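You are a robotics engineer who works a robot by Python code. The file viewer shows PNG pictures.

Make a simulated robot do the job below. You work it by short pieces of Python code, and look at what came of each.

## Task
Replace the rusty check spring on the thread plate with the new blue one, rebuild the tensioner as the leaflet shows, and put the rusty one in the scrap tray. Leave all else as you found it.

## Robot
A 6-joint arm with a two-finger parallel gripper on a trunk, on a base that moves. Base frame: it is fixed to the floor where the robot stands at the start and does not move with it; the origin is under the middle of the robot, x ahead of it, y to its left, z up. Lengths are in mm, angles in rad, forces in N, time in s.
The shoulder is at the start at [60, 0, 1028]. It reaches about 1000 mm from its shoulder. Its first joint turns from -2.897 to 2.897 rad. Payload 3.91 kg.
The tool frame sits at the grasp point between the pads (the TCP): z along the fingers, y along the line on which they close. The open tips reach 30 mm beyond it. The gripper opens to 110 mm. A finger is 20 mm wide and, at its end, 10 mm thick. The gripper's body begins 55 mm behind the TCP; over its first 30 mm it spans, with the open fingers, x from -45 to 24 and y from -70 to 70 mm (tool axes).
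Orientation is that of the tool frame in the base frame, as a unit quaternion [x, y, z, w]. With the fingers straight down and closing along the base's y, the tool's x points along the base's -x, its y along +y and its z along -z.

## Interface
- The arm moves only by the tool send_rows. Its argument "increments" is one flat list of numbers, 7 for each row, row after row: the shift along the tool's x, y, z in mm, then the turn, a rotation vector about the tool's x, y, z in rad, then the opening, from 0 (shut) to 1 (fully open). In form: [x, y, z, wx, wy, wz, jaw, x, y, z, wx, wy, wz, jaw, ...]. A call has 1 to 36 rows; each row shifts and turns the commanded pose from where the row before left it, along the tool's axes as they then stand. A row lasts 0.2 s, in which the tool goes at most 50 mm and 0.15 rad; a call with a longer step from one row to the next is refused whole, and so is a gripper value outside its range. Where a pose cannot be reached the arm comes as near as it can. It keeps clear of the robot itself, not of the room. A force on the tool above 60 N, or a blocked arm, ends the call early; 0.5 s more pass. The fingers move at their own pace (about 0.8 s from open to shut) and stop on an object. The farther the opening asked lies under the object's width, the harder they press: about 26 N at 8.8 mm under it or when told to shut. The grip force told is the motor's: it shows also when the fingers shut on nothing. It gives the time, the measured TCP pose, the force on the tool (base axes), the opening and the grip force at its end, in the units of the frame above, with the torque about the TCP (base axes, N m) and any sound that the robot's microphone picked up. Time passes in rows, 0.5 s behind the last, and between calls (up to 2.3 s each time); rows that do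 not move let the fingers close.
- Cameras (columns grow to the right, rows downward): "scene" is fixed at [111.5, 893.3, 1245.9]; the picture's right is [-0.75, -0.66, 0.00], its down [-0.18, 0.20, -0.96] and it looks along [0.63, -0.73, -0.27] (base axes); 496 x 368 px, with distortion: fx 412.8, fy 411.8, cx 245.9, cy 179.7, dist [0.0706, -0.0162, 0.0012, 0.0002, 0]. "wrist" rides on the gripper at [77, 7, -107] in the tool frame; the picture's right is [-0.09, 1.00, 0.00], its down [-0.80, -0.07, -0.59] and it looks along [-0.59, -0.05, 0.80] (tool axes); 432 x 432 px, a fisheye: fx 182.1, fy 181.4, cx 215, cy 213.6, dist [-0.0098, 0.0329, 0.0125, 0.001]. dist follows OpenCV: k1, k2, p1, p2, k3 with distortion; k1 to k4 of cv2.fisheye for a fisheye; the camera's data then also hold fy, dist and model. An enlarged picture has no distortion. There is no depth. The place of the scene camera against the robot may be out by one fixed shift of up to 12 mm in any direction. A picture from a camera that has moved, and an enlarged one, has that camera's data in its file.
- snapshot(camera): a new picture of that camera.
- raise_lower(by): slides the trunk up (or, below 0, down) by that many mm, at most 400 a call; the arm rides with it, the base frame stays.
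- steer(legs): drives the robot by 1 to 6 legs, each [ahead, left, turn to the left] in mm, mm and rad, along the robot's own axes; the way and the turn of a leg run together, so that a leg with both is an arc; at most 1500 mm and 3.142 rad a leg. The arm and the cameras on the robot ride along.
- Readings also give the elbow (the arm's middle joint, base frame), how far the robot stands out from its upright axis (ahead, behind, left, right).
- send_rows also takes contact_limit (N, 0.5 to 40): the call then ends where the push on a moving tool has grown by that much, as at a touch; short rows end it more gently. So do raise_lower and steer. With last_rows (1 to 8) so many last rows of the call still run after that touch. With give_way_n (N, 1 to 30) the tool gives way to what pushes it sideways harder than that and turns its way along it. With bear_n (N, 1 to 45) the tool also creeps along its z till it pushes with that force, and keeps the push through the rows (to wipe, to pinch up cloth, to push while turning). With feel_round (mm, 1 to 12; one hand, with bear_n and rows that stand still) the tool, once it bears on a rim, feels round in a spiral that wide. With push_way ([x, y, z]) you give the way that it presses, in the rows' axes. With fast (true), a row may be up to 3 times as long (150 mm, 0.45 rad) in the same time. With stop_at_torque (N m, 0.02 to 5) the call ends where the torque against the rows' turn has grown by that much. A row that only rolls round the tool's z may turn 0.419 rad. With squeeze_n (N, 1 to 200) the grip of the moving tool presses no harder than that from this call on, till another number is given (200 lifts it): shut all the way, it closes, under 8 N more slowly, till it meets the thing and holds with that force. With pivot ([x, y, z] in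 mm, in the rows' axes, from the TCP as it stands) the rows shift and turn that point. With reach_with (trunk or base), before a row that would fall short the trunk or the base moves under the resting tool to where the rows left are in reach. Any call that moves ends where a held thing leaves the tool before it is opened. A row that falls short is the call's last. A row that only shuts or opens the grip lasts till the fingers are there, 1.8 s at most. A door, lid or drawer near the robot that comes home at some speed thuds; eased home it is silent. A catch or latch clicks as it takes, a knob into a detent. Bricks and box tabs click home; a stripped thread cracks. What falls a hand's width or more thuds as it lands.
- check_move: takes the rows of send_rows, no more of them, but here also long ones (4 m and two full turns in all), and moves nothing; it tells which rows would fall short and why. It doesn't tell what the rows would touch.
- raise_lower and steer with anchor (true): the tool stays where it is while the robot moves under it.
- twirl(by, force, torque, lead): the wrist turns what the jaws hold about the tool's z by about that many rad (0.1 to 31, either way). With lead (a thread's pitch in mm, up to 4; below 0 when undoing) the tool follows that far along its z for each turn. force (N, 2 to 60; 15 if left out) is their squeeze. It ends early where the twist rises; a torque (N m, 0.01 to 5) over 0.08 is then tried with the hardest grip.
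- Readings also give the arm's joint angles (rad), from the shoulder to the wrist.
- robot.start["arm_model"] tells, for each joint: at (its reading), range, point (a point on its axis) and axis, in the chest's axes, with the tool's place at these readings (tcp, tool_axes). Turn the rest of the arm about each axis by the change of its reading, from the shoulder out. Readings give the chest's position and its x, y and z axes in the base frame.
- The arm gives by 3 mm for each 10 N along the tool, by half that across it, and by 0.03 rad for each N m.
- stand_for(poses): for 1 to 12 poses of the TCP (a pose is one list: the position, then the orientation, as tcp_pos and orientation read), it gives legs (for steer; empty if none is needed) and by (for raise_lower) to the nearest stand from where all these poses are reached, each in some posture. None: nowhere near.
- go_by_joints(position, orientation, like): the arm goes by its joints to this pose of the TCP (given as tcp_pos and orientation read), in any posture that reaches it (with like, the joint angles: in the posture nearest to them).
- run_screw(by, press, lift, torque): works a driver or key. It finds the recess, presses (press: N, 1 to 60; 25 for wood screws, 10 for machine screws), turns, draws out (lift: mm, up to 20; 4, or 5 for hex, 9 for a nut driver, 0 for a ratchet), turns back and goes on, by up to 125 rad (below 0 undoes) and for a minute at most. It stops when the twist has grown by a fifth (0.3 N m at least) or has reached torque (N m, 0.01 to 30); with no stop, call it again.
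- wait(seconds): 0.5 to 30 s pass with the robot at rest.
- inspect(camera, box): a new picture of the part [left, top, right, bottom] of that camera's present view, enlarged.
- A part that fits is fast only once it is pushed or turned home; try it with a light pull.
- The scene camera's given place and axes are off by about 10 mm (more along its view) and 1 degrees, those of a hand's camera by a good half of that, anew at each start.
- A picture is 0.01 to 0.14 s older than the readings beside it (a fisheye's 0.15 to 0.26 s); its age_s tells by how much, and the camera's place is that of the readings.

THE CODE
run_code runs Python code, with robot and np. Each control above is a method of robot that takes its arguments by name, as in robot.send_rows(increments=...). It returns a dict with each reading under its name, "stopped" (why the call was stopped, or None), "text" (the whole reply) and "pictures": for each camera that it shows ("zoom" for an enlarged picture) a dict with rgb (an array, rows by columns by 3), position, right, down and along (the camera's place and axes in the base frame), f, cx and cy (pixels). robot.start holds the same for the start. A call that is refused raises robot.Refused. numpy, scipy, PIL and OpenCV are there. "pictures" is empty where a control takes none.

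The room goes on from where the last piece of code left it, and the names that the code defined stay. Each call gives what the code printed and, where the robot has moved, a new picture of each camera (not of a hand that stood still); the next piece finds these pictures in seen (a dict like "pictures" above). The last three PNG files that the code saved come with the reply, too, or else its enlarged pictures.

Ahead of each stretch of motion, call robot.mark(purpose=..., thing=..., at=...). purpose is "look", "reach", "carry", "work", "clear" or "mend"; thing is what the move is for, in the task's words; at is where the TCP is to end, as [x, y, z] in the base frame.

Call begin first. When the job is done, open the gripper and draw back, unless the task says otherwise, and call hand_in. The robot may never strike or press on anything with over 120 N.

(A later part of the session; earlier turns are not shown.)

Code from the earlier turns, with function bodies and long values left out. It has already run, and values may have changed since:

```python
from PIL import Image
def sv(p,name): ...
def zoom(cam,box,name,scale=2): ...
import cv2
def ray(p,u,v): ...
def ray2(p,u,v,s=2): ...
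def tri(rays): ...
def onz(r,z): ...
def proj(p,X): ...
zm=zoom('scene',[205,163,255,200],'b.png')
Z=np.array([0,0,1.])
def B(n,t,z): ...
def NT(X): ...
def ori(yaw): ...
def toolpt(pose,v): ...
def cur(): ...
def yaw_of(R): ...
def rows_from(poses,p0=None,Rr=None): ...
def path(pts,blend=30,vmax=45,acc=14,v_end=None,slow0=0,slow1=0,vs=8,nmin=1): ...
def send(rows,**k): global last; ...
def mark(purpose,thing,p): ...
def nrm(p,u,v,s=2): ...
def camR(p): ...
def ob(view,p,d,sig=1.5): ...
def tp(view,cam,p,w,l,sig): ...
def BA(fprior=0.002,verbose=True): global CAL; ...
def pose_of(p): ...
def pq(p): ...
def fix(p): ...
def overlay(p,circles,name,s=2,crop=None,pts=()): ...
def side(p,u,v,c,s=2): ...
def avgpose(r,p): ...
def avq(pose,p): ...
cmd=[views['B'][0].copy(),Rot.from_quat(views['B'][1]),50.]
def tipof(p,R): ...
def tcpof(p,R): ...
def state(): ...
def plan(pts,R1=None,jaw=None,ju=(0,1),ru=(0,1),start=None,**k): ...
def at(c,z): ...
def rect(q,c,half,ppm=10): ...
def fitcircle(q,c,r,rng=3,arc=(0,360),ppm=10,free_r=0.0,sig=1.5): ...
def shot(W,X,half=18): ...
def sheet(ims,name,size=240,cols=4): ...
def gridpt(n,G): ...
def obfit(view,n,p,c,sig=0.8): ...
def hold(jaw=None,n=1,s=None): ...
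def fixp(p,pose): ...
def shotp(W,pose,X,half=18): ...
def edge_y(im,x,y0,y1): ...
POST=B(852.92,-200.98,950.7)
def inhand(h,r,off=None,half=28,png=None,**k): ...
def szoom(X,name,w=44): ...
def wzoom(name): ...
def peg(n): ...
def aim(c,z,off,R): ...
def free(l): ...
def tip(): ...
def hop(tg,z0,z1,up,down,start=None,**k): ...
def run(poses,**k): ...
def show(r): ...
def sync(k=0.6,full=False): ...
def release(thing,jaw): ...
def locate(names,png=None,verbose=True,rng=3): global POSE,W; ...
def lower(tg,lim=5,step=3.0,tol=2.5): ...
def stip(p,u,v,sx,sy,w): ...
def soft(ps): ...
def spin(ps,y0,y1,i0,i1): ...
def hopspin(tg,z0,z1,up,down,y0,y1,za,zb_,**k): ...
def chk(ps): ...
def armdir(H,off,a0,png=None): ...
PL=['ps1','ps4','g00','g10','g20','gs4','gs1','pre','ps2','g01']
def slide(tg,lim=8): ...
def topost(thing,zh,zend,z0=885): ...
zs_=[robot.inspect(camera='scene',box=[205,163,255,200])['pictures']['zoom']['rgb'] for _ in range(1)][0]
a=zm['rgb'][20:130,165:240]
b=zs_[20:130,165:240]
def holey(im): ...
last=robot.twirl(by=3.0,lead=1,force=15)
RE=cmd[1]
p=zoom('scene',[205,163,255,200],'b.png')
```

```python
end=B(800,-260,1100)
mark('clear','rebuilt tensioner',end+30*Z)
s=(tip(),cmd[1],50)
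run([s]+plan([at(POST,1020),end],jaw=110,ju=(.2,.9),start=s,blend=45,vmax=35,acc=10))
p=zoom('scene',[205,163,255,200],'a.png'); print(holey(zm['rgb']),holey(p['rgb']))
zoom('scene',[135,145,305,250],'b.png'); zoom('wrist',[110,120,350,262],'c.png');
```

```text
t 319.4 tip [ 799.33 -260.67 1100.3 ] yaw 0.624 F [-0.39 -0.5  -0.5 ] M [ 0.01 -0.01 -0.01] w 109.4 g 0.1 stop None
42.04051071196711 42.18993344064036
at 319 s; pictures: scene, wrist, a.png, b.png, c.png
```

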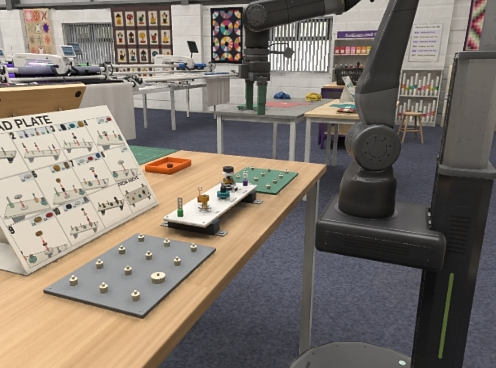

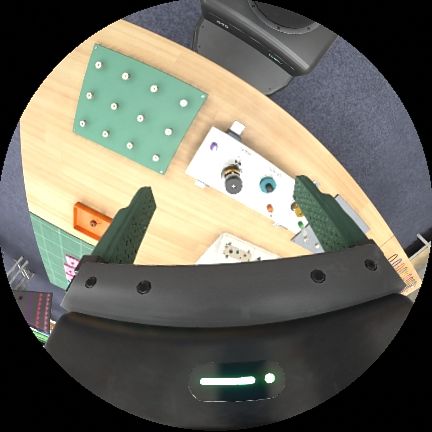

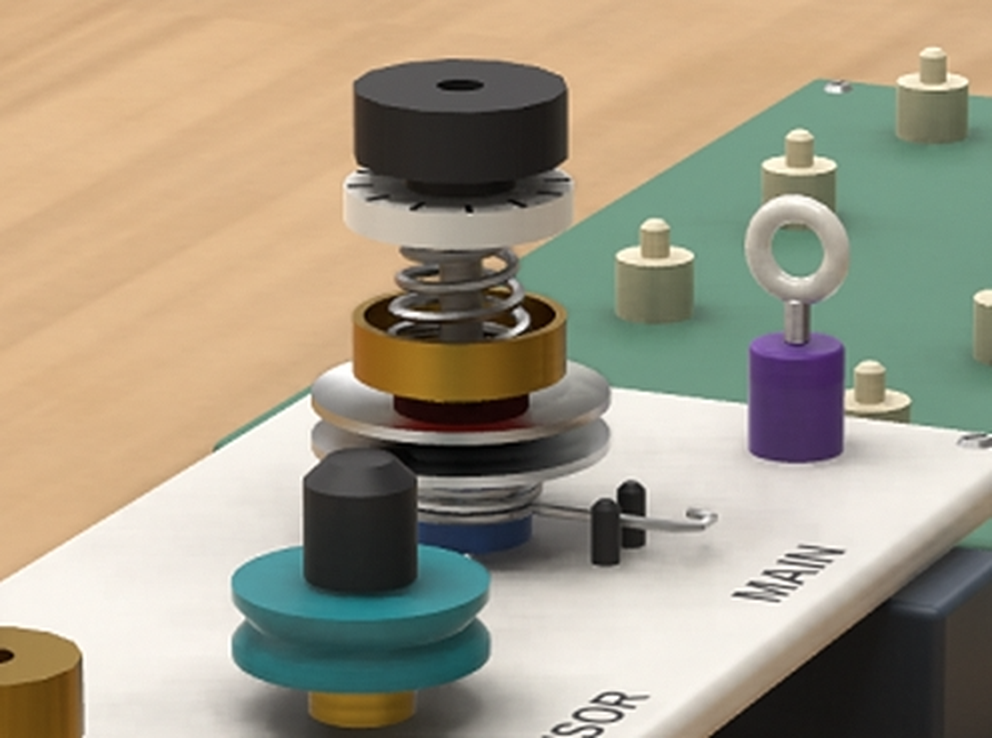

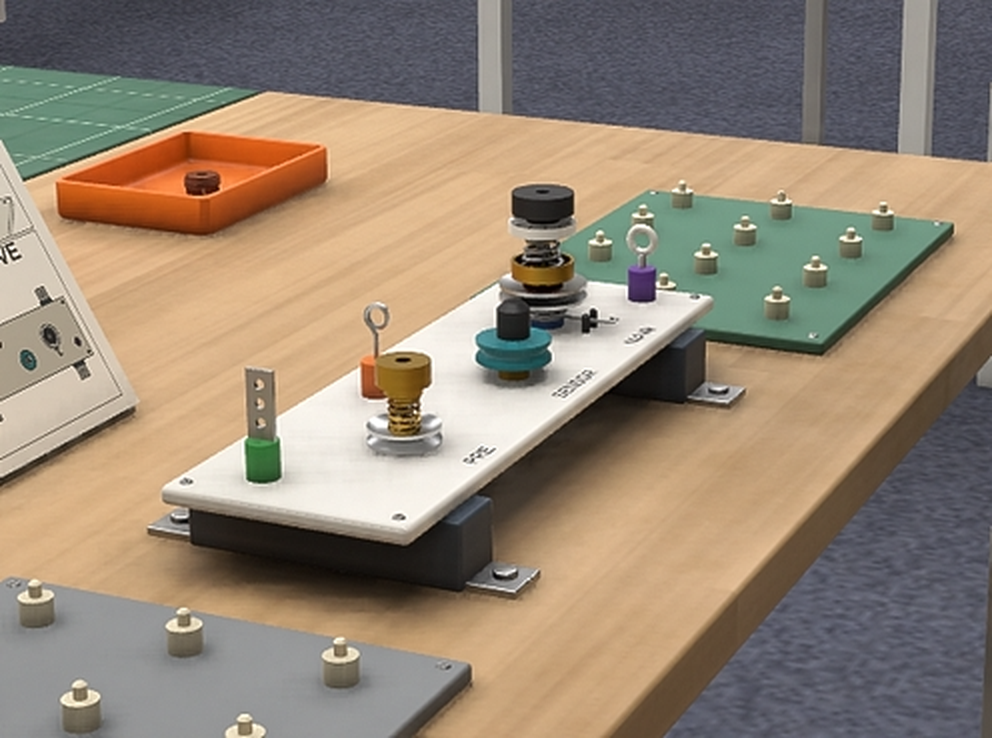

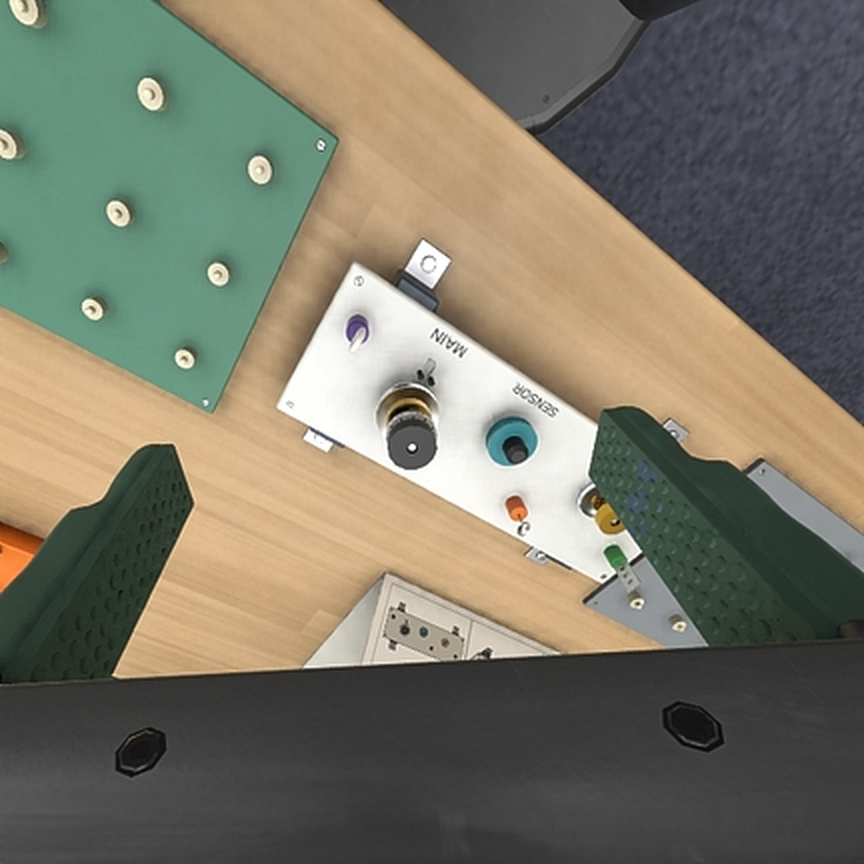

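Request:
hand_in()

```text
Handed in.
```

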